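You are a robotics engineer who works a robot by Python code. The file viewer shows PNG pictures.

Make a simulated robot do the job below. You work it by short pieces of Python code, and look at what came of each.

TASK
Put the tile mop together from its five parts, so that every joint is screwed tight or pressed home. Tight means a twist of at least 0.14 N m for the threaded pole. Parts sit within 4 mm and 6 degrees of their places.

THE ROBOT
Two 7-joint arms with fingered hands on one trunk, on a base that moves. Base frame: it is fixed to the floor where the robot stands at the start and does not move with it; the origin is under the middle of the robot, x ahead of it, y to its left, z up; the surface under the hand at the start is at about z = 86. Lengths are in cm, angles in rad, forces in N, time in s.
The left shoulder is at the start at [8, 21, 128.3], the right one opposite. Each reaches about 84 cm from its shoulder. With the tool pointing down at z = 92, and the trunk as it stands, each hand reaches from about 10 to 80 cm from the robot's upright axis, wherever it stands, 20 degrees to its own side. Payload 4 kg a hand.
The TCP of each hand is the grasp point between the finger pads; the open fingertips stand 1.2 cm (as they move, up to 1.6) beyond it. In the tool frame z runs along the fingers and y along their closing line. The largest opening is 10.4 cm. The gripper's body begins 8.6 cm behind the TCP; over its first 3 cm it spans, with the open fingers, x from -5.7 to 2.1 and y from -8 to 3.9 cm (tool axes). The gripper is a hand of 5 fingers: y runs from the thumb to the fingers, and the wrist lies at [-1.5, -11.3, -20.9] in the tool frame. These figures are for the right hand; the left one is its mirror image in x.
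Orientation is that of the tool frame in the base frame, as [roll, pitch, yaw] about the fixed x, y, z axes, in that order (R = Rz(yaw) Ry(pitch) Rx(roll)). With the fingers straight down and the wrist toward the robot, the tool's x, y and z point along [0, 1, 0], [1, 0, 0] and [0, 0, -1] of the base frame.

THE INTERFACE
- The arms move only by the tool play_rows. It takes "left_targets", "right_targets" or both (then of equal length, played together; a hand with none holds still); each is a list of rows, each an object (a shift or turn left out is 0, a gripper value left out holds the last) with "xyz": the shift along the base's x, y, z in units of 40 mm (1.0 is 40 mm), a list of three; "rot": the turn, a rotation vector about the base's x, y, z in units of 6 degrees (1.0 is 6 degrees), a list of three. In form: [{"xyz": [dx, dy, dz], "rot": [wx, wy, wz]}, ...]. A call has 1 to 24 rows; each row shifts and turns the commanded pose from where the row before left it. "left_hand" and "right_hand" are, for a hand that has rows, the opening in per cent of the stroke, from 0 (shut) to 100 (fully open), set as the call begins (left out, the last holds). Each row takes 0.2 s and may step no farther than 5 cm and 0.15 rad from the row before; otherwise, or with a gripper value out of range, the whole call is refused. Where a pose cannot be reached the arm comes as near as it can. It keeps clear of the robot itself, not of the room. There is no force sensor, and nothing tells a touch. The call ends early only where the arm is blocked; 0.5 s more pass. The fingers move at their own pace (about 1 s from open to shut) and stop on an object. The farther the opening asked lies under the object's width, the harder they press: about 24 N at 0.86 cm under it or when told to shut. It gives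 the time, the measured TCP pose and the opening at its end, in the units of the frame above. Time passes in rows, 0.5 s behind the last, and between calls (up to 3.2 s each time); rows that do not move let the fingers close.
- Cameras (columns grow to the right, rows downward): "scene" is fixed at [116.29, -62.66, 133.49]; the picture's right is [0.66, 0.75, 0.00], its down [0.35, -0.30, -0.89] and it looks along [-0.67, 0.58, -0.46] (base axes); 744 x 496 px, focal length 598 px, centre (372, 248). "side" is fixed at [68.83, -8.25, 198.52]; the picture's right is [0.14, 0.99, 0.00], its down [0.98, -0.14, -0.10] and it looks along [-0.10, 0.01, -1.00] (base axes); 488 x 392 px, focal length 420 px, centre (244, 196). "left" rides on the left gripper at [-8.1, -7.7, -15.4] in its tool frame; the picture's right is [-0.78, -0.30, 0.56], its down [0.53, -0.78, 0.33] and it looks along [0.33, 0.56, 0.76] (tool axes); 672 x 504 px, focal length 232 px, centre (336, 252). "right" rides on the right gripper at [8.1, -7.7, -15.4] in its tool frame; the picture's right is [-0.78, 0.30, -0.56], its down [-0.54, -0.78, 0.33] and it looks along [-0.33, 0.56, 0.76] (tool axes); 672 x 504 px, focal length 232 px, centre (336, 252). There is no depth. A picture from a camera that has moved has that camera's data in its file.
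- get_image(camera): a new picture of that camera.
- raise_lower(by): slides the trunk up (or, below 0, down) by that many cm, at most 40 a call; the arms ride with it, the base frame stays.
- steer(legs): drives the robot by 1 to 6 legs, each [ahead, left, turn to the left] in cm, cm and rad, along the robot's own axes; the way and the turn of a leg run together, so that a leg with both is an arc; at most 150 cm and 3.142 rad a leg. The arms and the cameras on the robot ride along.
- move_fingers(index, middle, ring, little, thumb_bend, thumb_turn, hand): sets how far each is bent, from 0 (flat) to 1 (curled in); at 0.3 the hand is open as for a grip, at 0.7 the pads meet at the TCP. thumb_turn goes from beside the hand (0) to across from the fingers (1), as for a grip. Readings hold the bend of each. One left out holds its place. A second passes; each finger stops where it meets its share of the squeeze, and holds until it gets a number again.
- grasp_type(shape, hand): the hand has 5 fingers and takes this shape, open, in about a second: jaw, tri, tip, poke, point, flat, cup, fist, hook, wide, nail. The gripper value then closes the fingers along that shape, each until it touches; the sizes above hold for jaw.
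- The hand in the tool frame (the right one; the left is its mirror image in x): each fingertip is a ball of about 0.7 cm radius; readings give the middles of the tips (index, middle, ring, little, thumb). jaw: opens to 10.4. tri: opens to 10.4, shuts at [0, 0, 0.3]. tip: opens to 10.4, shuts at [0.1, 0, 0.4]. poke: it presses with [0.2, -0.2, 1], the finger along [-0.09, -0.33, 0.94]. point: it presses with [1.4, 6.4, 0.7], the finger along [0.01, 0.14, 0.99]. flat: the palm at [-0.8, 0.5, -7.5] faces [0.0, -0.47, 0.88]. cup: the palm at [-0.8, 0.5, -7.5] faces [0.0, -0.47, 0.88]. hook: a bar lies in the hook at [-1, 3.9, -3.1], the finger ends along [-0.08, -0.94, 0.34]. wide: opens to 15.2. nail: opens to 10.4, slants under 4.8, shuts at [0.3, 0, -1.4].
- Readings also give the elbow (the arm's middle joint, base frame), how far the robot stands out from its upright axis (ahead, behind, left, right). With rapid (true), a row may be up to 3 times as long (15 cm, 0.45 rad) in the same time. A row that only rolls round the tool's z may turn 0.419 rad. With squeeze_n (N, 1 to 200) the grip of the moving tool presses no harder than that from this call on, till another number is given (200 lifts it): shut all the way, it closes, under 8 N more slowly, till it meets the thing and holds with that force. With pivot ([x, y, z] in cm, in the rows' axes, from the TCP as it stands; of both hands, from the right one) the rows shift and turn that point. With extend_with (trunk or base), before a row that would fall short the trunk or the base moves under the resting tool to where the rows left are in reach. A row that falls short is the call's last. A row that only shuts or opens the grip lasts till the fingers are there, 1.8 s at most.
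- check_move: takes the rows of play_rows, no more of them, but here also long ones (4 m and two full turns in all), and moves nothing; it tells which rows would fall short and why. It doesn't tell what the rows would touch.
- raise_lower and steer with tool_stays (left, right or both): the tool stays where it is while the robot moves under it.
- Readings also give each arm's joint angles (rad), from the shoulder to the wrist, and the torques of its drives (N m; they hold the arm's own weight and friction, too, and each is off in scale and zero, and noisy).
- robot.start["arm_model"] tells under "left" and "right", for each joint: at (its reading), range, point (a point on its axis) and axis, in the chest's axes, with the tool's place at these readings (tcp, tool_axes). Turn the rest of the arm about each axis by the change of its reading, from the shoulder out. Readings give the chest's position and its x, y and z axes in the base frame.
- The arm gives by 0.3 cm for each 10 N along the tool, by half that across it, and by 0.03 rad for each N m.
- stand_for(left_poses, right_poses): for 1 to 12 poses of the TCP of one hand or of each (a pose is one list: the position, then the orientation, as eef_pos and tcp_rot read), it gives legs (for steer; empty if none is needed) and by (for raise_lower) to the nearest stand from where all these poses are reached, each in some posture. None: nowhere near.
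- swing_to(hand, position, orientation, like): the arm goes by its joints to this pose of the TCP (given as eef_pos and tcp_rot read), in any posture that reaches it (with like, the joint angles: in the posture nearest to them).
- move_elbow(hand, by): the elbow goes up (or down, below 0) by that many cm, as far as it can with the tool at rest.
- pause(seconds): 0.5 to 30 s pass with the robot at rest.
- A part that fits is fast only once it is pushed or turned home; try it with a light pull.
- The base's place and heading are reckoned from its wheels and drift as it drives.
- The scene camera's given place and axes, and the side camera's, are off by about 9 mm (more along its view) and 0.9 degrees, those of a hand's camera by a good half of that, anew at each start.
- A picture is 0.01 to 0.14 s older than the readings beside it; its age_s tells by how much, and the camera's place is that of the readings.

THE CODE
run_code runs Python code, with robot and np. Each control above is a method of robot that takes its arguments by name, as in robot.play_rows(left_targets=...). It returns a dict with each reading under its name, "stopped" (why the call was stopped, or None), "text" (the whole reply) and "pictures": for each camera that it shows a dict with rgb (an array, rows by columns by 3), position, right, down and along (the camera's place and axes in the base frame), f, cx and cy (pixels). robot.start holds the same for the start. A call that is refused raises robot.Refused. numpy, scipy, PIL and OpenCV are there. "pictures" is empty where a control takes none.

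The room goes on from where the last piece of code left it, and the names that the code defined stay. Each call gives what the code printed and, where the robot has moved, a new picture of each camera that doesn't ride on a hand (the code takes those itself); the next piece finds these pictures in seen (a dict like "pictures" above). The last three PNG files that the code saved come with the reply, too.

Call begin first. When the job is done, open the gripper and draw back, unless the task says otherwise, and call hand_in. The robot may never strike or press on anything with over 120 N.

Request:
begin()

```text
The code runs in /workdir/runs/start0.
t: 0.0
left_eef_pos: [44.03, 22.11, 107.79]
left_tcp_rot: [-3.139, 0.001, 1.571]
left_grip_width: 10.38
left_shape: jaw
left_bend: [0.3, 0.3, 0.3, 0.3, 0.3, 0.97]
left_fingertips: [[-0.57, 5.76, 0.29], [1.16, 5.96, 0.41], [2.78, 6.03, 0.01], [4.35, 5.74, -1.85], [-0.05, -5.88, 0.24]]
left_joint angles: [0.4, 0.539, -0.34, 2.166, 0.222, -2.012, 0.117]
left_joint torques: [-0.02, 8.53, 0.61, 3.26, -0.08, 0.86, 0.0]
left_elbow: [20.32, 26.71, 101.68]
right_eef_pos: [48.41, -10.09, 108.51]
right_tcp_rot: [-3.141, 0.001, 1.571]
right_grip_width: 10.34
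right_shape: jaw
right_bend: [0.3, 0.3, 0.3, 0.3, 0.3, 0.97]
right_fingertips: [[0.53, 5.84, 0.35], [-1.06, 5.9, 0.38], [-2.78, 5.91, 0.03], [-4.29, 5.66, -1.95], [-0.04, -5.89, 0.19]]
right_joint angles: [-0.799, 0.726, 0.593, 1.955, -0.52, -1.845, -0.134]
right_joint torques: [0.31, 14.27, -2.4, 4.19, 0.11, 0.69, 0.15]
right_elbow: [19.85, -7.09, 104.94]
trunk travel left (down, up): [-65.8, 18.2]
robot x, y, heading: [0.29, -0.02, -0.001]
stands out: [55.9, 27.0, 32.5, 30.0]
chest position: [0.36, 0.19, 128.35]
chest axes: [[1.0, 0.0, -0.0023], [0.0, 1.0, -0.0007], [0.0023, 0.0007, 1.0]]
at 0 s; pictures: scene, side
```

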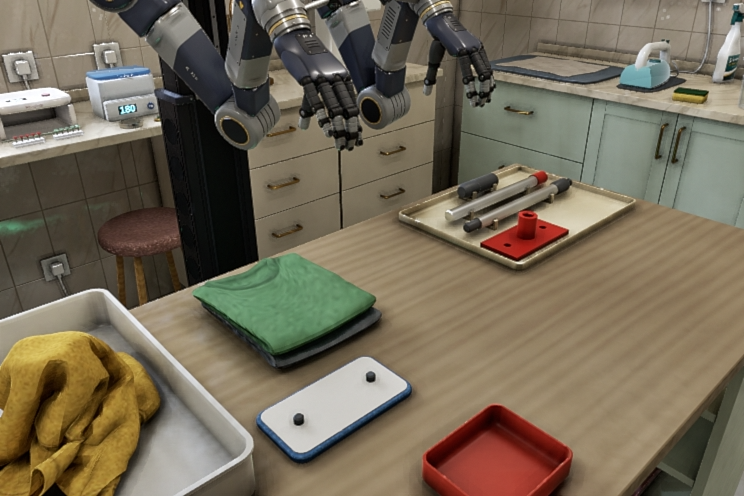

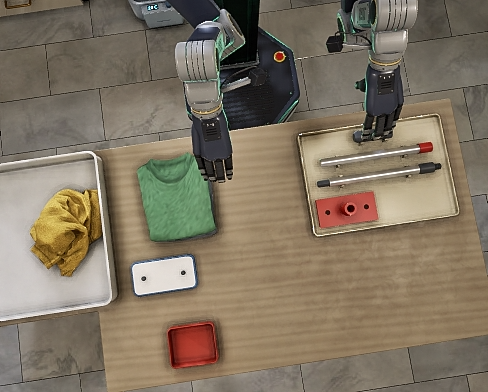

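```python
from PIL import Image
import numpy as np
print(robot.start.keys())
print(robot.start['arm_model'])
def save(p,name,crop=None,s=1):
    im=Image.fromarray(p['rgb'])
    if crop: im=im.crop(crop)
    if s!=1: im=im.resize((int(im.width*s),int(im.height*s)),Image.LANCZOS)
    im.save(name)
P=robot.start['pictures']
for k in P: print(k,{a:b for a,b in P[k].items() if a!='rgb'})
save(P['scene'],'a.png',(380,140,660,290),4)
save(P['side'],'b.png',(280,100,480,250),5)
r=robot.get_image(camera='left')
print(r.keys(), r['text'])
save(r['pictures']['left'],'c.png',None,1.5)
```

```text
dict_keys(['stopped', 'text', 't', 'left_eef_pos', 'left_tcp_rot', 'left_grip_width', 'left_shape', 'left_bend', 'left_fingertips', 'left_joint angles', 'left_joint torques', 'left_elbow', 'right_eef_pos', 'right_tcp_rot', 'right_grip_width', 'right_shape', 'right_bend', 'right_fingertips', 'right_joint angles', 'right_joint torques', 'right_elbow', 'trunk travel left (down, up)', 'robot x, y, heading', 'stands out', 'chest position', 'chest axes', 'pictures', 'arm_model'])
{'left': {'at': [0.40055, 0.53861, -0.34086, 2.16665, 0.22201, -2.01184, 0.11746], 'range': [[-1.8675, 1.8675], [-1.15192, 2.16421], [-2.56563, 2.56563], [0.03491, 2.56563], [-2.86234, 2.86234], [-2.00713, 2.00713], [-3.00197, 3.00197]], 'point': [[7.69, 20.91, 7.04], [7.71, 20.91, 0.04], [11.97, 22.72, -7.67], [20.19, 26.92, -26.65], [22.81, 25.55, -17.3], [32.14, 23.38, 0.71], [36.37, 23.38, -4.86]], 'axis': [[-0.0023, -0.0007, 1.0], [0.3899, -0.9208, 0.0003], [-0.4743, -0.2006, 0.8572], [0.1036, -0.9797, -0.1719], [-0.4575, 0.1065, -0.8828], [-0.0934, -0.9931, -0.0714], [-0.6044, -0.0004, 0.7967]], 'slides': [False, False, False, False, False, False, False], 'tcp': [43.56, 21.89, -20.17], 'tool_axes': [[0.0001, 1.0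, 0.0006], [1.0, -0.0001, 0.0033], [0.0033, 0.0006, -1.0]]}, 'right': {'at': [-0.79849, 0.72693, 0.59306, 1.95494, -0.52046, -1.84481, -0.13387], 'range': [[-1.8675, 1.8675], [-1.15192, 2.16421], [-2.56563, 2.56563], [0.03491, 2.56563], [-2.86234, 2.86234], [-2.00713, 2.00713], [-3.00197, 3.00197]], 'point': [[7.69, -21.09, 7.01], [7.71, -21.09, 0.01], [11.9, -16.8, -6.7], [20.01, -6.9, -23.47], [24.25, -9.06, -14.89], [36.41, -11.69, 1.27], [40.64, -11.69, -4.31]], 'axis': [[0.0023, 0.0007, -1.0], [0.7163, -0.6978, 0.0012], [0.4654, 0.4765, -0.7459], [0.3034, -0.8775, -0.3713], [0.5964, -0.129, 0.7922], [-0.1062, -0.991, -0.0814], [0.6045, 0.0006, -0.7966]], 'slides': [False, False, False, False, False, False, False], 'tcp': [47.83, -10.17, -19.62], 'tool_axes': [[-0.0001, 1.0, 0.0007], [1.0, 0.0001, 0.0034], [0.0034, 0.0007, -1.0]]}}
scene {'position': array([116.29, -62.66, 133.49]), 'right': array([0.6573, 0.7536, 0.    ]), 'down': array([ 0.3473, -0.3029, -0.8875]), 'along': array([-0.6688,  0.5833, -0.4608]), 'f': 598.1, 'cx': 372.0, 'cy': 248.0, 'age_s': 0.125}
right {'position': array([ 40.54,  -1.99, 123.85]), 'right': array([ 0.2976, -0.7746,  0.558 ]), 'down': array([-0.7769, -0.5362, -0.3299]), 'along': array([ 0.5547, -0.3353, -0.7614]), 'f': 231.9, 'cx': 336.0, 'cy': 252.0, 'age_s': 0.129}
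left {'position': array([ 36.39,  13.91, 123.12]), 'right': array([-0.2969, -0.7763, -0.5561]), 'down': array([-0.7769,  0.5349, -0.3319]), 'along': array([ 0.5551,  0.3335, -0.7619]), 'f': 231.9, 'cx': 336.0, 'cy': 252.0, 'age_s': 0.096}
side {'position': array([ 68.83,  -8.25, 198.52]), 'right': array([0.1429, 0.9897, 0.    ]), 'down': array([ 0.985 , -0.1422, -0.0979]), 'along': array([-0.0969,  0.014 , -0.9952]), 'f': 419.8, 'cx': 244.0, 'cy': 196.0, 'age_s': 0.103}
dict_keys(['stopped', 'text', 'taken', 'pictures']) taken
at 0 s; pictures: a.png, b.png, c.png
```

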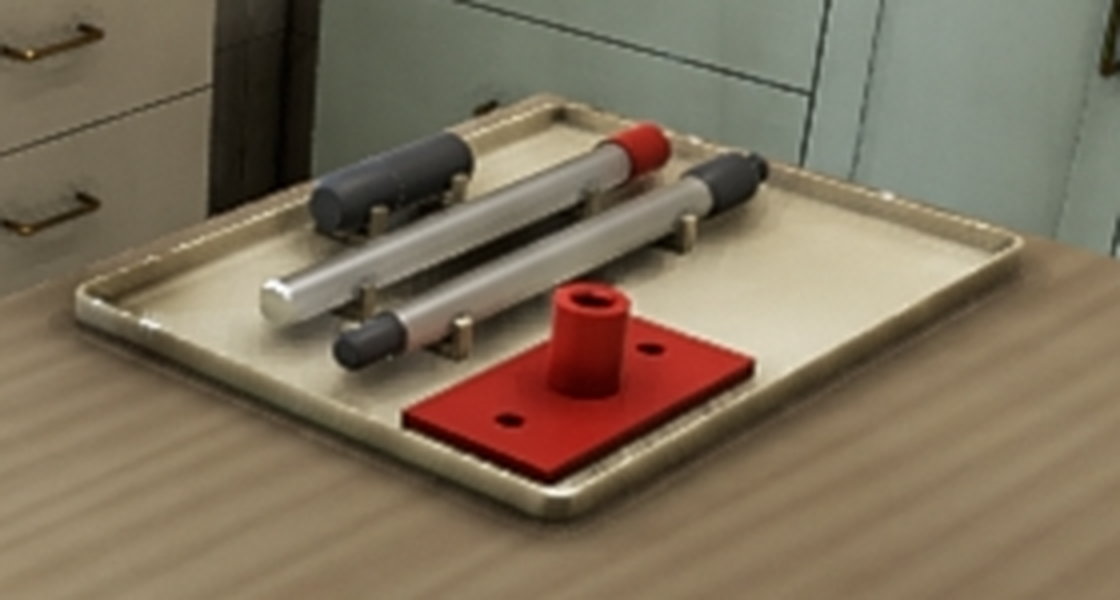

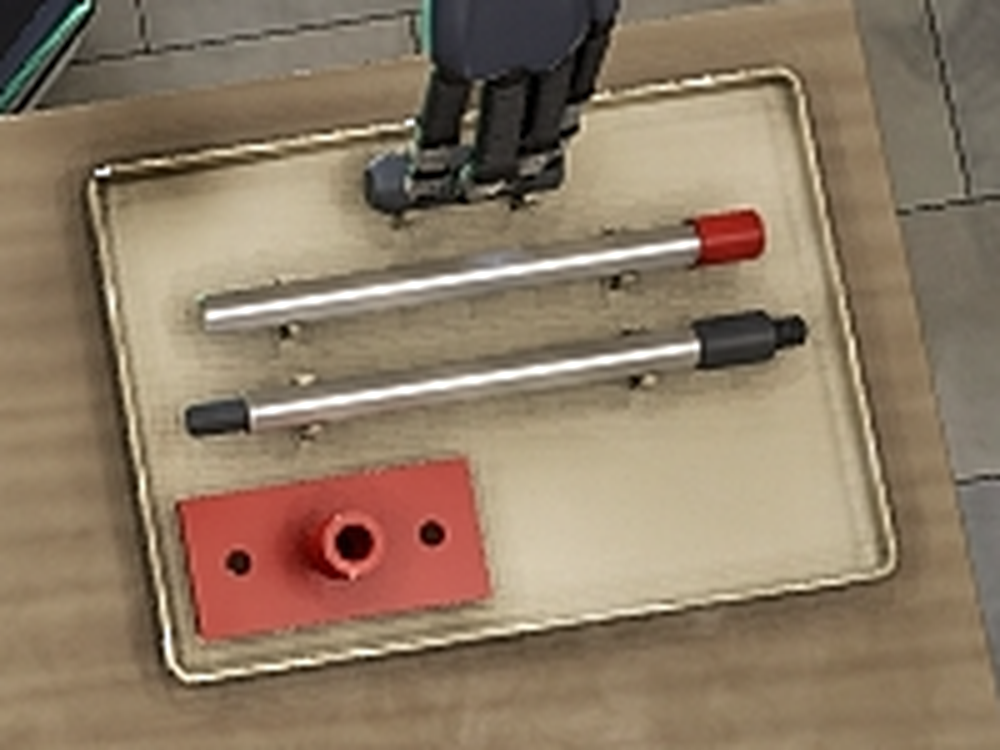

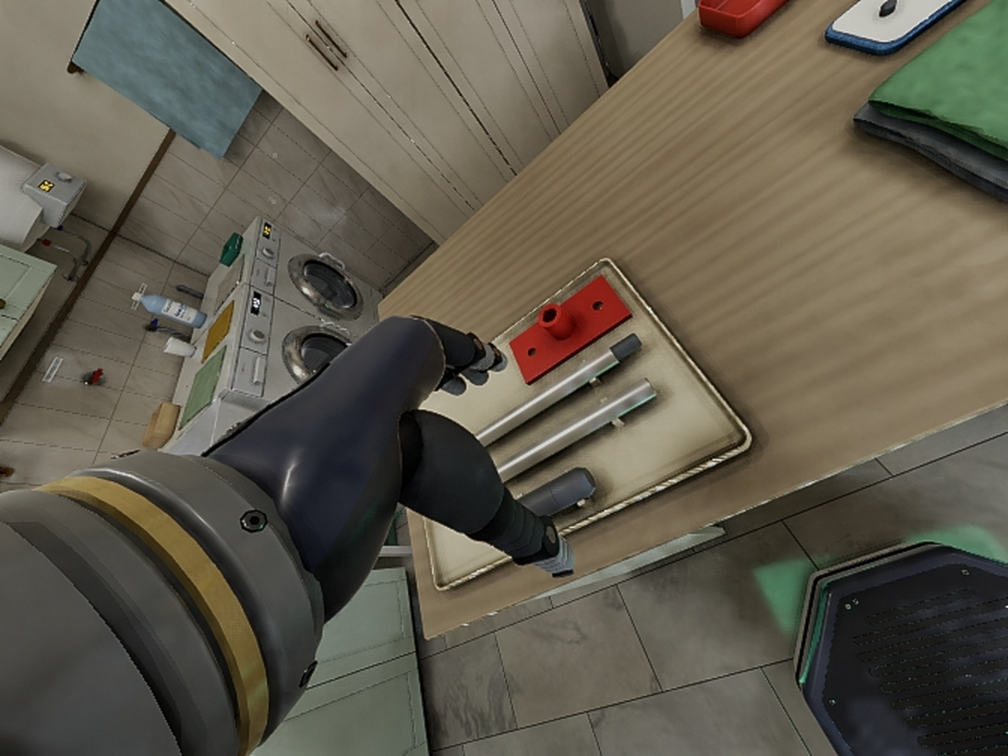

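```python
from scipy.spatial.transform import Rotation as Rot
def ray(p,u,v):
    d=p['along']+p['right']*(u-p['cx'])/p['f']+p['down']*(v-p['cy'])/p['f']
    return np.array(p['position'],float), d/np.linalg.norm(d)
def onz(p,u,v,z):
    o,d=ray(p,u,v); return o+d*(z-o[2])/d[2]
def proj(p,X):
    d=np.array(X,float)-p['position']
    return np.array([p['cx']+p['f']*d@p['right']/(d@p['along']), p['cy']+p['f']*d@p['down']/(d@p['along'])])
def tri(obs):
    A=np.zeros((3,3));b=np.zeros(3)
    for p,u,v in obs:
        o,d=ray(p,u,v);M=np.eye(3)-np.outer(d,d);A+=M;b+=M@o
    X=np.linalg.solve(A,b)
    return X,[np.round(proj(p,X)-[u,v],1) for p,u,v in obs]
np.set_printoptions(precision=2,suppress=True,linewidth=150)
S,T,L=P['scene'],P['side'],P['left']
def sc(u,v): return (S,380+u/4,140+v/4)
def sd(u,v): return (T,280+u/5,100+v/5)
def lf(u,v): return (L,u/1.5,v/1.5)
print('socket top',tri([sc(592,297),sd(352,543),lf(550,316)]))
print('hole1',tri([sc(510,420),sd(238,562),lf(598,305)]))
print('hole2',tri([sc(650,349),sd(432,534),lf(531,352)]))
print('lower tip',tri([sc(350,350),sd(187,421),lf(637,342)]))
print('upper end',tri([sc(275,303),sd(205,316),lf(650,388)]))
print('red end',tri([sc(660,143),sd(763,232)]))
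print('spigot end',tri([sc(762,165),sd(805,328)]))
print('grip end',tri([sc(325,208),sd(368,185),lf(590,482)]))
print('peg1',tri([(S,299,417),(T,144,278)]))
print('peg2',tri([(S,370.5,375),(T,183,272.5)]))
save(S,'a.png',(240,340,440,480),5)
save(T,'b.png',(120,240,220,310),8)
save(P['right'],'c.png',None,1.5)
```

```text
socket top (array([64.16, 19.48, 91.06]), [array([5.5, 2.6]), array([-2.1, -4.9]), array([-1.4, -2.9])])
hole1 (array([64.29, 14.32, 87.02]), [array([5.5, 2.2]), array([-2.1, -4.3]), array([-1. , -2.3])])
hole2 (array([64.2 , 24.69, 87.11]), [array([5.8, 1.8]), array([-2.4, -4.6]), array([-1., -2.])])
lower tip (array([56.5 , 12.91, 87.88]), [array([5. , 2.4]), array([-1.2, -4.4]), array([-0.1, -3.5])])
upper end (array([51.03, 14.47, 87.95]), [array([6.3, 1.6]), array([-2.3, -4.4]), array([ 0.3, -2.7])])
red end (array([51.33, 44.  , 88.92]), [array([ 5.6, -0.3]), array([-3.3, -2.9])])
spigot end (array([56.69, 45.22, 88.95]), [array([ 5.8, -0.4]), array([-3.3, -3. ])])
grip end (array([45.39, 24.16, 88.42]), [array([5.5, 1. ]), array([-2.2, -4.2]), array([ 0.4, -2.8])])
peg1 (array([ 75.07, -36.09,  87.79]), [array([7. , 0.7]), array([-2.5, -1.5])])
peg2 (array([ 75.02, -25.84,  87.93]), [array([6.8, 0.6]), array([-2.5, -1.8])])
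at 0 s; pictures: a.png, b.png, c.png
```

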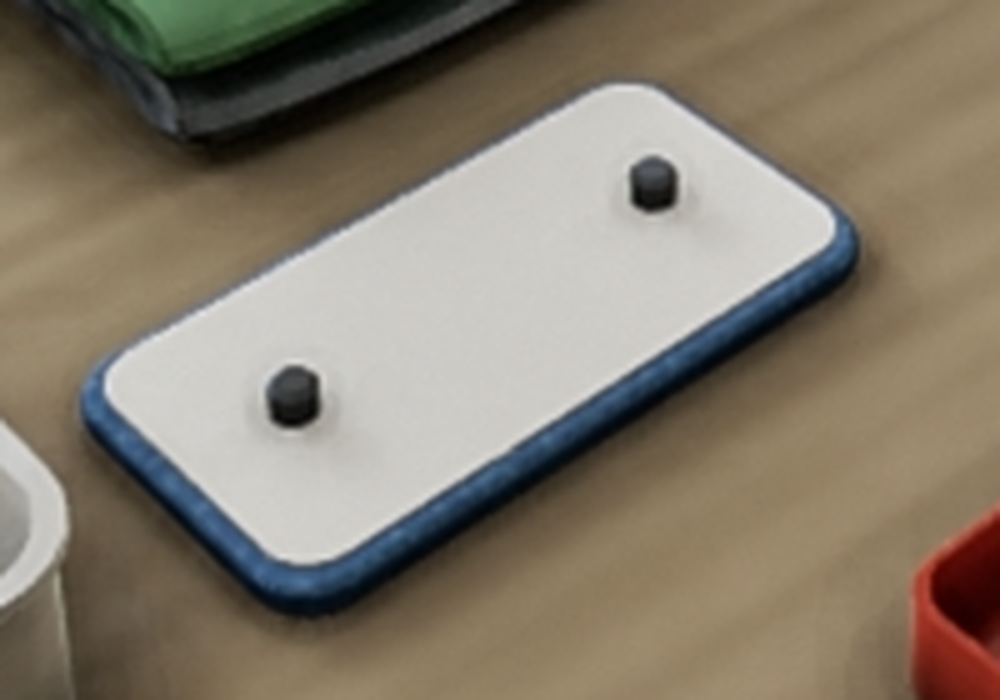

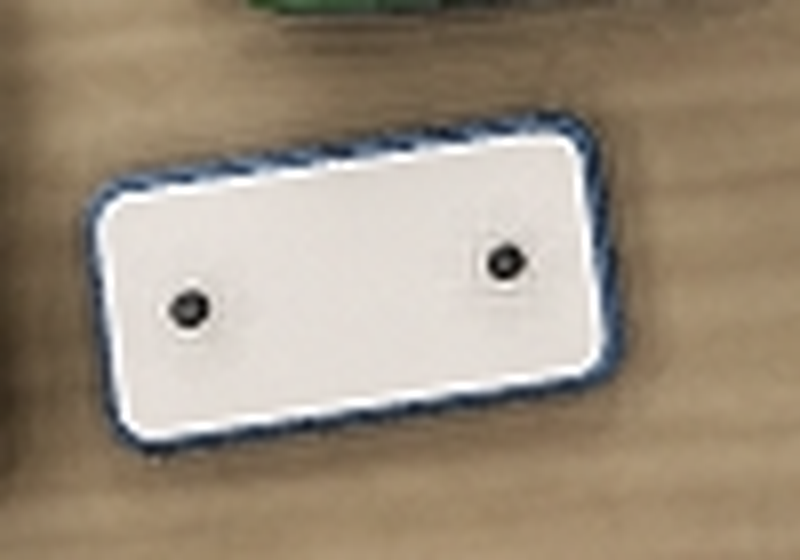

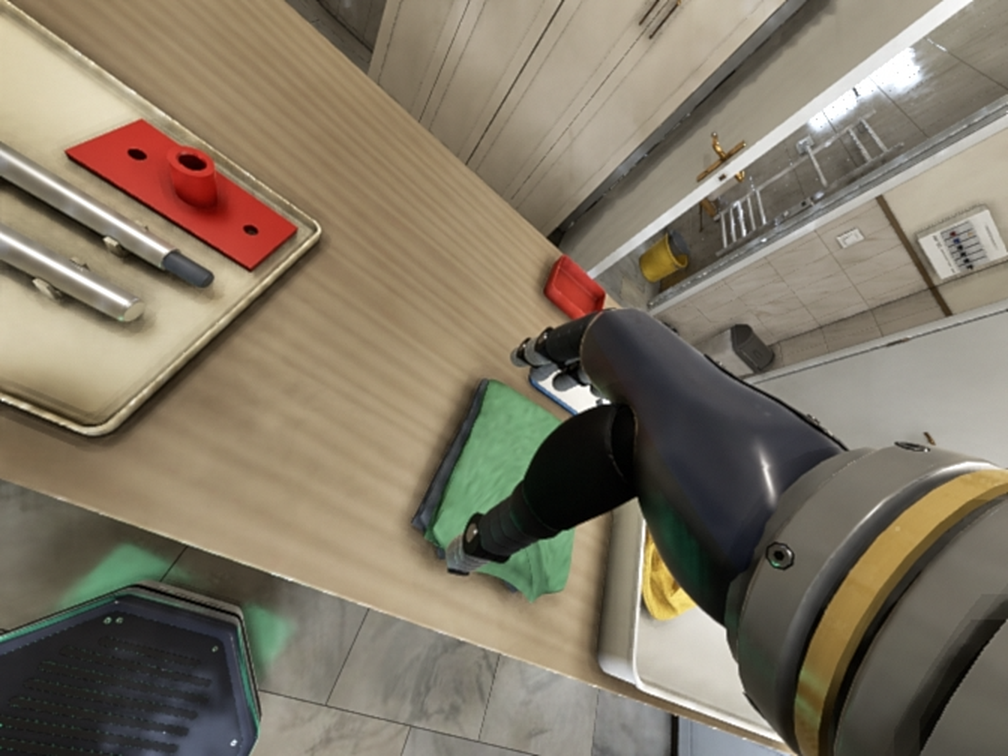

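```python
import pickle,cv2
last=dict(robot.start)
def RR(rpy): return Rot.from_euler('xyz',rpy).as_matrix()
def rpy(R): return Rot.from_matrix(R).as_euler('xyz')
def rv(v): return Rot.from_rotvec(v).as_matrix()
def Rz(d): return rv([0,0,np.radians(d)])
def Rx(d): return rv([np.radians(d),0,0])
def Ry(d): return rv([0,np.radians(d),0])
R0=np.array([[0,1,0],[1,0,0],[0,0,-1.]])
def meas(h): return np.array(last[h+'_eef_pos'],float),RR(last[h+'_tcp_rot'])
cmd={h:meas(h) for h in('left','right')}
def upd(r):
    for k,v in r.items():
        if k!='pictures': last[k]=v
    if r.get('stopped'): print('STOPPED:',r['stopped'])
    return r
def sync(h): cmd[h]=meas(h)
def rowsto(p0,Ra,p1,Rb,n):
    w=Rot.from_matrix(Rb@Ra.T).as_rotvec()
    return [{'xyz':list(map(float,(p1-p0)/n/4)),'rot':list(map(float,w/n/np.radians(6)))} for i in range(n)]
def status(h):
    p,R=meas(h);e=np.degrees(Rot.from_matrix(R@cmd[h][1].T).as_rotvec())
    print(h,'pos',p,'err',p-cmd[h][0],'roterr',e,'w',last[h+'_grip_width'],'q',np.array(last[h+'_joint angles']),'tq',np.array(last[h+'_joint torques']))
def move(tg,step=3.0,astep=0.11,grip={},quiet=False,**kw):
    n=1
    for h,(p,R) in tg.items():
        p=cmd[h][0] if p is None else np.array(p,float); R=cmd[h][1] if R is None else R
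        tg[h]=(p,R)
        n=max(n,int(np.ceil(np.linalg.norm(p-cmd[h][0])/step)),int(np.ceil(Rot.from_matrix(R@cmd[h][1].T).magnitude()/astep)))
    rows={h:rowsto(*cmd[h],*tg[h],n) for h in tg}
    for i in range(0,n,24):
        a={h+'_targets':rows[h][i:i+24] for h in tg}
        if i==0:
            for h in grip: a[h+'_hand']=grip[h]
        r=upd(robot.play_rows(**a,**kw))
        if r['stopped']:
            print(r['text'][:400])
            for h in tg: sync(h); status(h)
            return False
    for h in tg:
        cmd[h]=tg[h]
        if not quiet: status(h)
    return True
def mv(h,p=None,R=None,g=None,**kw):
    return move({h:(p,R)},grip={} if g is None else {h:g},**kw)
def rel(h,d,**kw): return mv(h,cmd[h][0]+np.array(d,float),None,**kw)
def check(h,p,R):
    r=robot.check_move(**{h+'_targets':rowsto(*cmd[h],np.array(p,float),R,8)})
    return r['text']
shots=[]
def shot(cam,name=None,s=1.5,crop=None):
    p=robot.get_image(camera=cam)['pictures'][cam]
    p['cam']=cam
    if cam in cmd: p['tcp']=meas(cam)
    p['hands']={h:meas(h) for h in cmd}
    shots.append(p)
    if name: save(p,name,crop,s)
    print('shot',len(shots)-1,cam)
    return p
shot('left');shot('right');shot('scene');shot('side')
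print(check('left',[52,50,104],Rz(-30)@R0))
mv('left',[52,58,106],Rz(-20)@R0)
shot('left','a.png')
```

```text
shot 0 left
shot 1 right
shot 2 scene
shot 3 side
every row is in reach
left fingertips at the last pose, as now bent (base frame): [[56.7, 46.5, 103.9], [57.6, 47.9, 103.8], [58.5, 49.3, 104.2], [59.0, 50.8, 106.1], [46.8, 52.8, 104.0]]
left pos [ 51.85  57.82 105.96] err [-0.15 -0.18 -0.04] roterr [-0.25 -0.19 -0.04] w 10.38 q [ 0.92  1.15 -0.06  0.81  0.67 -1.68 -1.07] tq [ 0.1  16.09  0.94  5.8   0.8   0.33  0.02]
shot 4 left
at 4 s; pictures: scene, side, a.png
```

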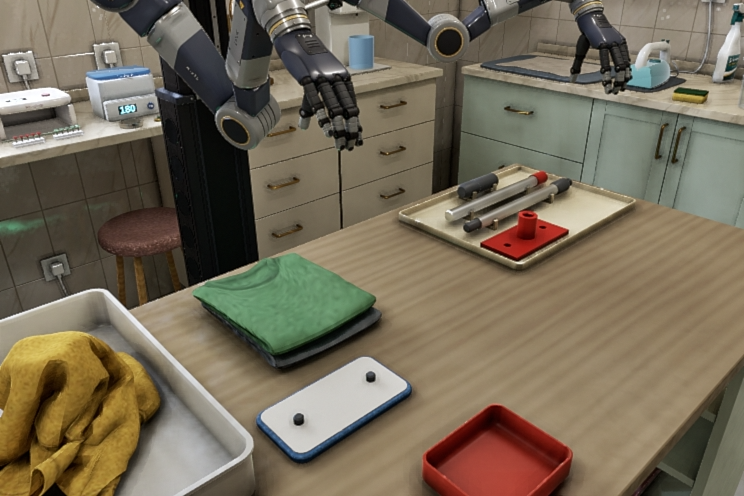

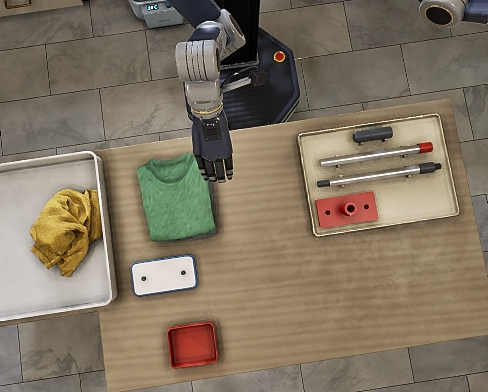

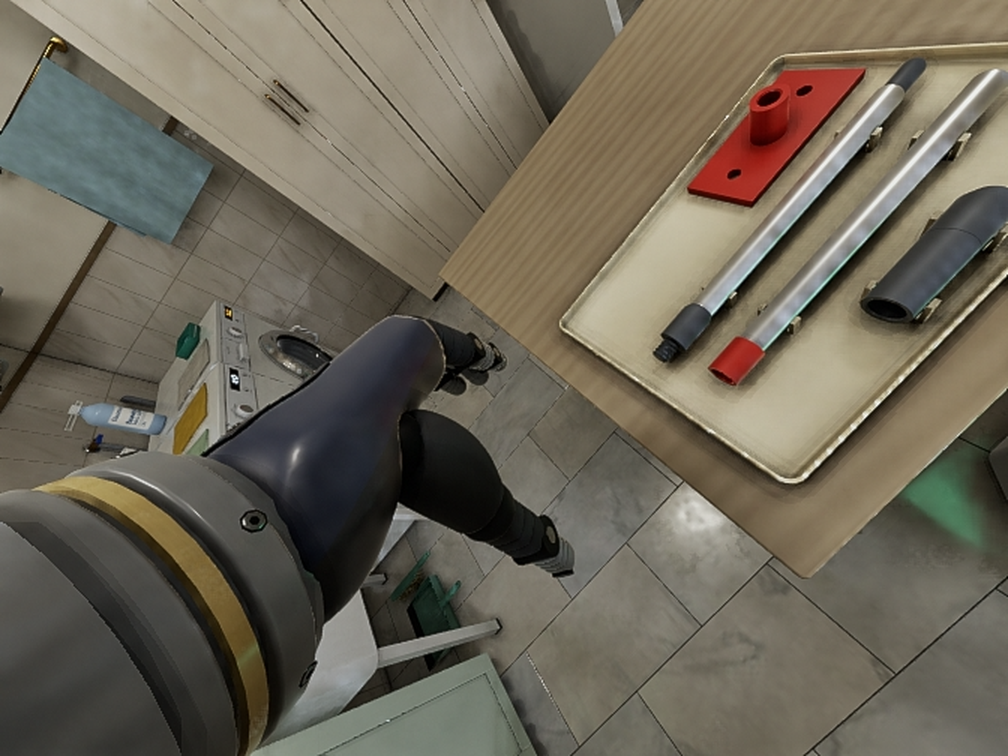

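```python
print(check('left',[54,60,92],Rz(-20)@R0))
mv('left',[54,58,92],Rz(-20)@R0)
p=shot('left','a.png')
save(p,'b.png',(420,100,672,330),4)
```

```text
every row is in reach
left fingertips at the last pose, as now bent (base frame): [[59.1, 57.3, 91.8], [59.8, 58.9, 91.7], [60.5, 60.4, 92.1], [60.7, 61.9, 94.0], [48.3, 61.9, 91.9]]
left pos [54.14 57.85 92.12] err [ 0.14 -0.15  0.12] roterr [-0.36 -0.15 -0.04] w 10.38 q [ 0.88  1.05 -0.05  0.5   0.66 -1.34 -1.28] tq [-0.03 16.21  0.74  6.77  0.82  0.19  0.04]
shot 5 left
at 6 s; pictures: scene, side, a.png, b.png
```

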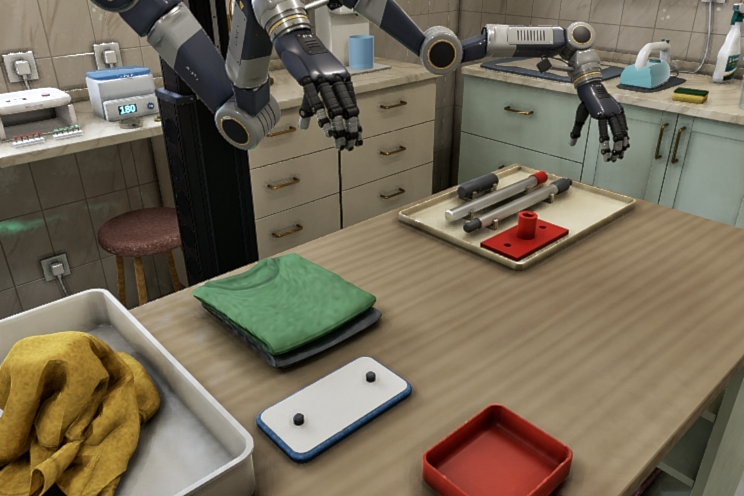

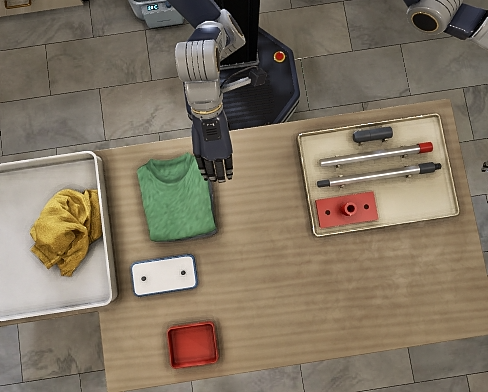

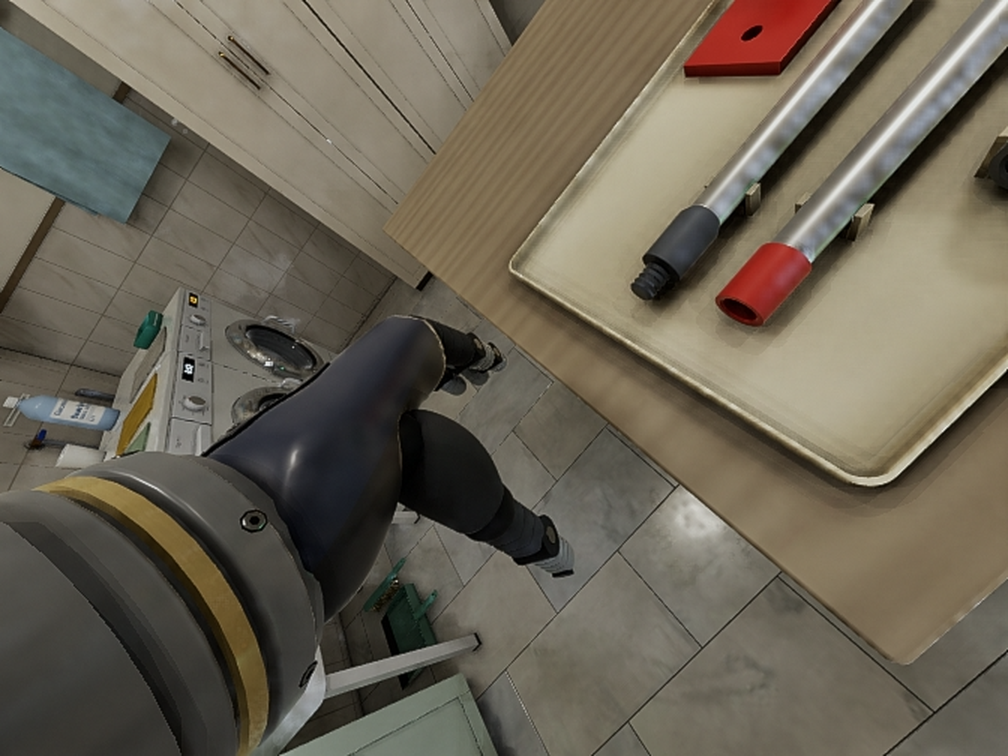

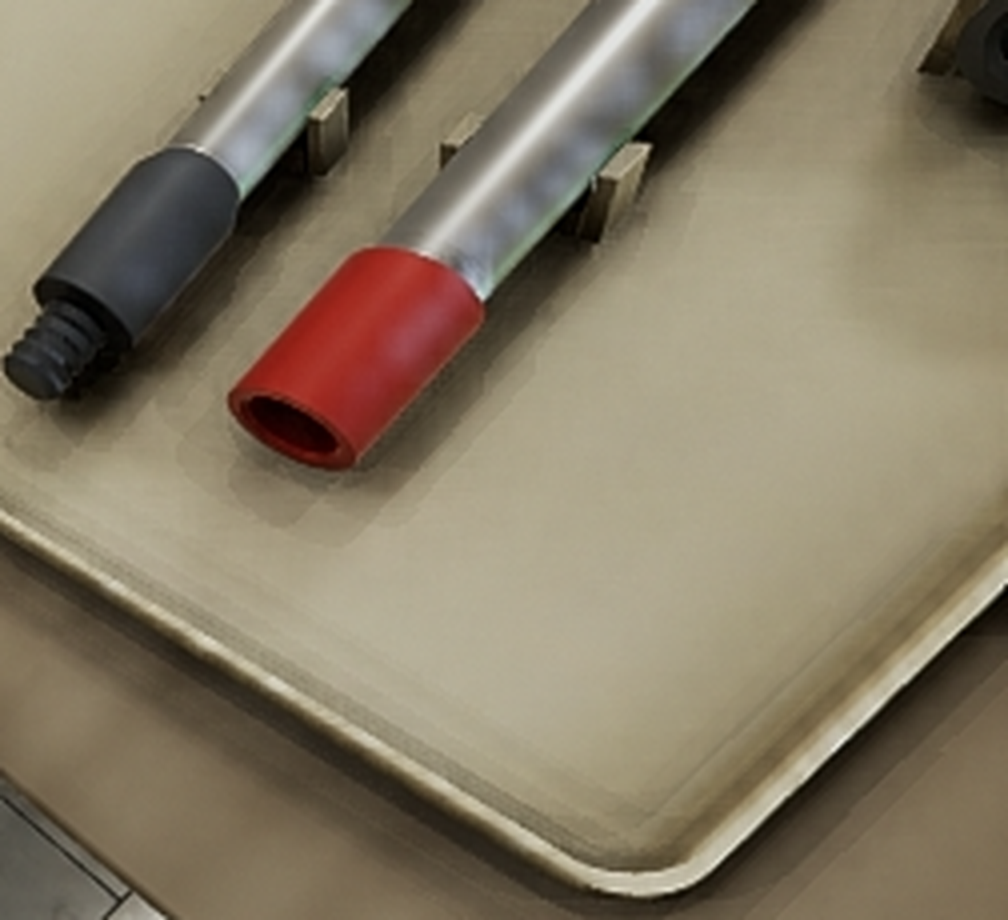

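```python
mv('left',[52,50,104],Rz(-20)@R0)
shot('left','c.png')
print(check('right',[66,4,94],R0))
mv('right',[64,2,102],R0)
shot('right')
mv('right',[66,2,93],R0)
p=shot('right','a.png')
save(p,'b.png',(0,0,300,260),3.5)
```

```text
left pos [ 51.97  49.79 104.05] err [-0.03 -0.21  0.05] roterr [-0.36 -0.15 -0.04] w 10.38 q [ 0.84  0.92 -0.09  1.18  0.66 -1.73 -0.9 ] tq [ 0.18 15.08  1.07  5.13  0.78  0.52 -0.04]
shot 6 left
every row is in reach
right fingertips at the last pose, as now bent (base frame): [[71.6, 4.6, 93.7], [71.7, 2.9, 93.6], [71.7, 1.2, 94.0], [71.5, -0.3, 95.9], [59.9, 4.0, 93.8]]
right pos [ 63.82   2.04 101.89] err [-0.18  0.04 -0.11] roterr [-0.17  0.03  0.01] w 10.36 q [-0.7   0.98  0.51  1.08 -0.58 -1.32  0.21] tq [ 0.31 21.36 -2.52  6.6  -0.09  0.61  0.07]
shot 7 right
right pos [65.86  2.01 92.81] err [-0.14  0.01 -0.19] roterr [-0.17  0.03  0.01] w 10.36 q [-0.66  0.91  0.54  0.87 -0.59 -1.07  0.29] tq [ 0.19 21.74 -2.34  7.42 -0.13  0.62  0.06]
shot 8 right
at 11 s; pictures: scene, side, c.png, a.png, b.png
```

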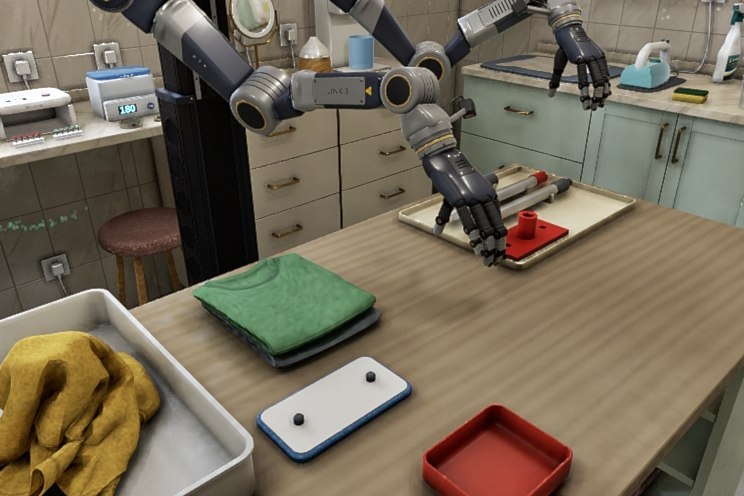

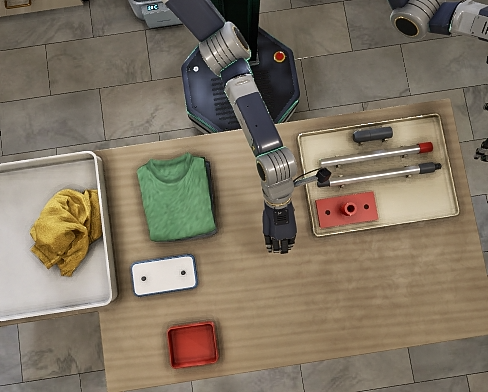

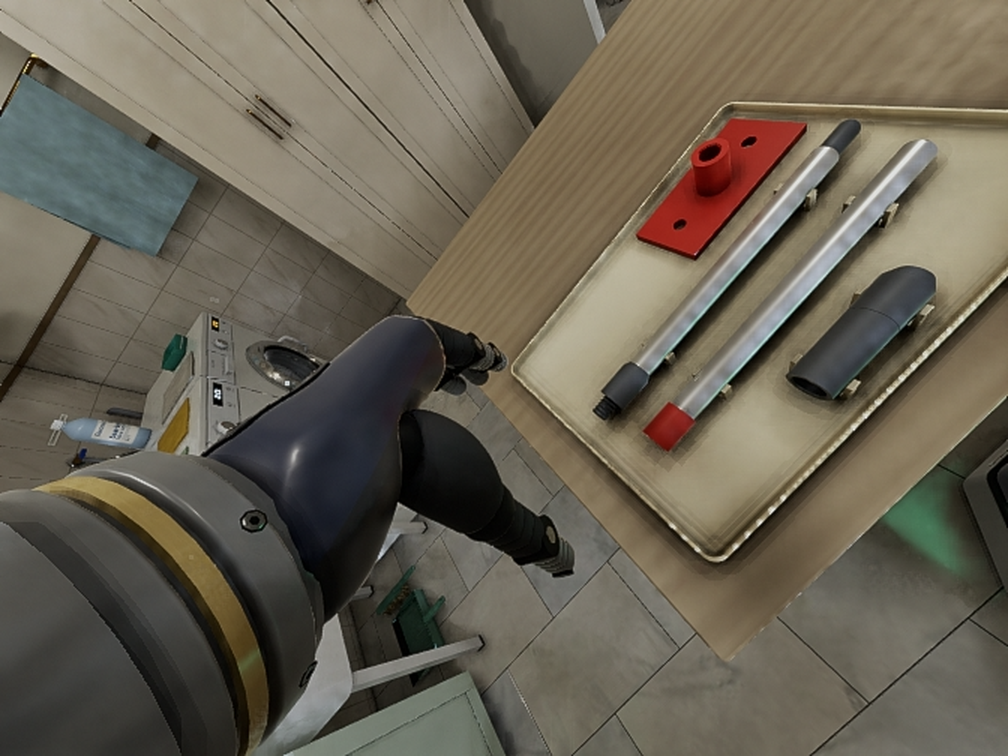

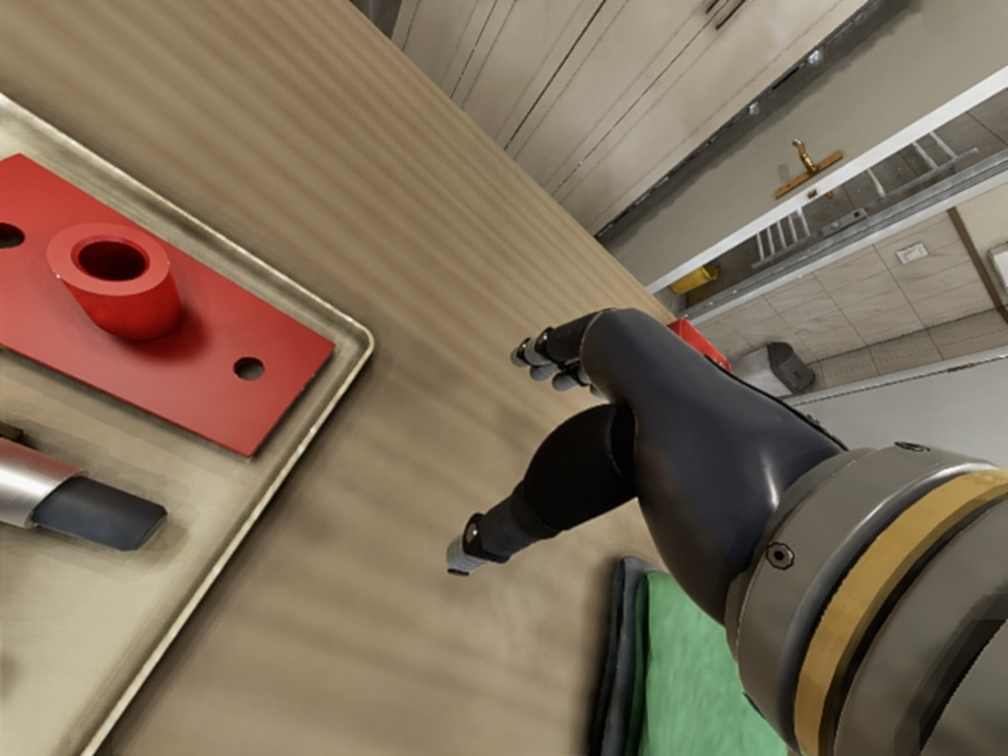

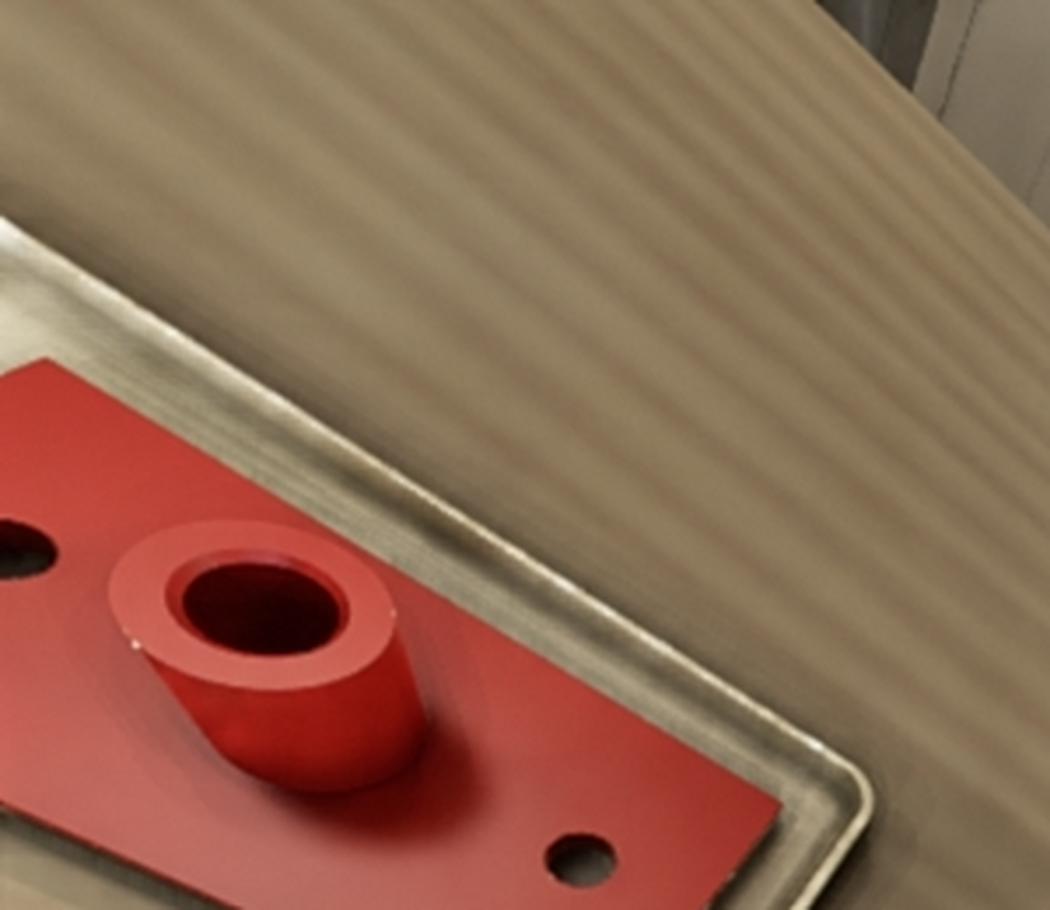

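```python
views=[([62,6,102],Rz(0)@R0),([60,8,104],Rz(35)@R0),([58,10,104],Rz(60)@Ry(-10)@R0),([60,8,104],Rx(30)@R0),([62,8,106],Rz(20)@Rx(55)@R0),([64,4,104],Rz(-25)@Ry(-20)@R0),([56,2,104],Rz(-10)@Ry(15)@R0),([66,-12,104],Rz(-35)@Rx(-20)@R0),([66,-36,104],Rz(-20)@Ry(-10)@R0),([66,-38,100],Rz(10)@Ry(-15)@R0)]
ims=[]
for p_,R_ in views:
    t=check('right',p_,R_)
    if not t.startswith('every'): print(p_,t[:200]); continue
    if not mv('right',p_,R_,quiet=True): break
    robot.pause(seconds=0.5)
    ims.append(shot('right')['rgb'])
def montage(ims,name,c=3,s=0.6):
    w,h=int(ims[0].shape[1]*s),int(ims[0].shape[0]*s)
    M=Image.new('RGB',(w*c,h*((len(ims)+c-1)//c)))
    for i,a in enumerate(ims): M.paste(Image.fromarray(a).resize((w,h),Image.LANCZOS),(i%c*w,i//c*h))
    M.save(name)
montage(ims,'a.png')
```

```text
shot 9 right
shot 10 right
shot 11 right
shot 12 right
shot 13 right
shot 14 right
shot 15 right
shot 16 right
shot 17 right
shot 18 right
at 35 s; pictures: scene, side, a.png
```

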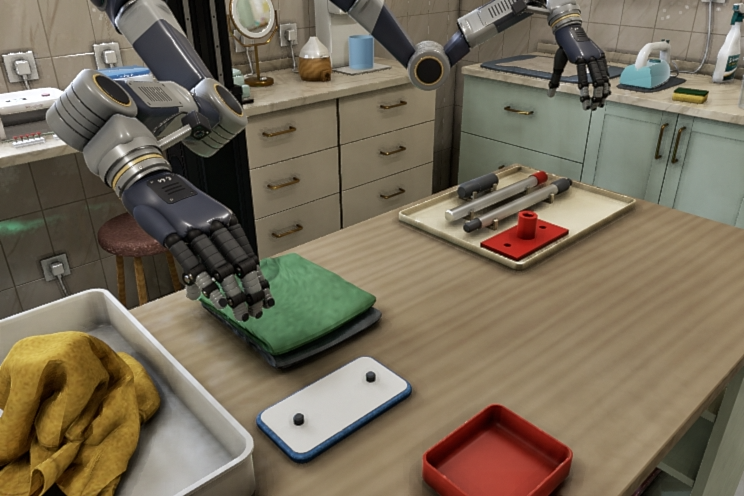

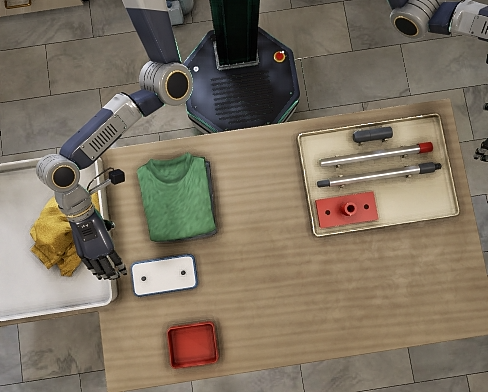

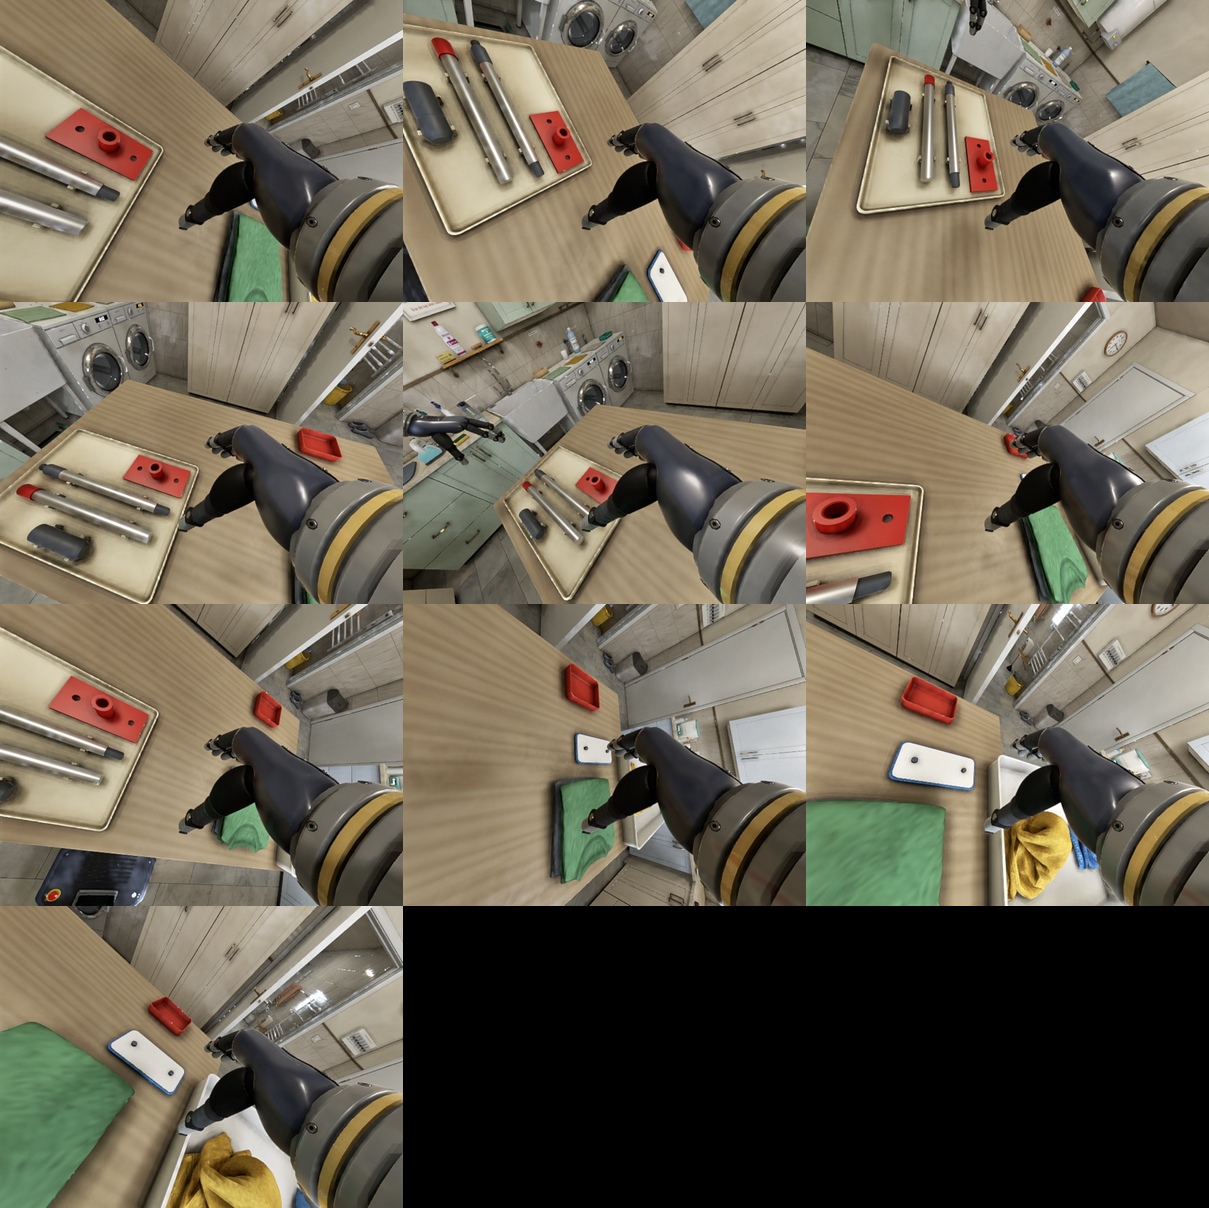

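```python
mv('right',[52,-30,112],R0)
views=[([62,36,104],Rz(0)@R0),([64,32,98],Rz(0)@R0),([60,30,104],Rz(-35)@R0),([58,30,104],Rz(-60)@Ry(-10)@R0),([60,30,104],Rx(-30)@R0),([62,30,106],Rz(-20)@Rx(-55)@R0),([62,34,104],Rz(25)@Ry(-20)@R0),([56,34,104],Rz(10)@Ry(15)@R0),([60,5,106],Rz(-50)@Rx(-30)@R0)]
ims=[]
for p_,R_ in views:
    t=check('left',p_,R_)
    if not t.startswith('every'): print(p_,t[:200]); continue
    if not mv('left',p_,R_,quiet=True): break
    robot.pause(seconds=0.5)
    ims.append(shot('left')['rgb'])
montage(ims,'a.png')
mv('left',[50,32,110],R0)
```

```text
right pos [ 51.75 -29.88 111.91] err [-0.25  0.12 -0.09] roterr [0.29 0.15 0.24] w 10.36 q [-0.23  0.98  0.72  1.8  -0.35 -1.95 -0.67] tq [ 0.72 17.9  -3.38  3.17  0.47  0.44  0.02]
shot 19 left
shot 20 left
shot 21 left
shot 22 left
shot 23 left
shot 24 left
shot 25 left
shot 26 left
shot 27 left
left pos [ 50.04  31.79 110.31] err [ 0.04 -0.21  0.31] roterr [ 0.06  0.03 -0.05] w 10.38 q [ 0.45  0.74 -0.08  1.85  0.3  -1.96 -0.17] tq [-0.1  11.15  0.31  3.94  0.17  0.8  -0.01]
at 64 s; pictures: scene, side, a.png
```

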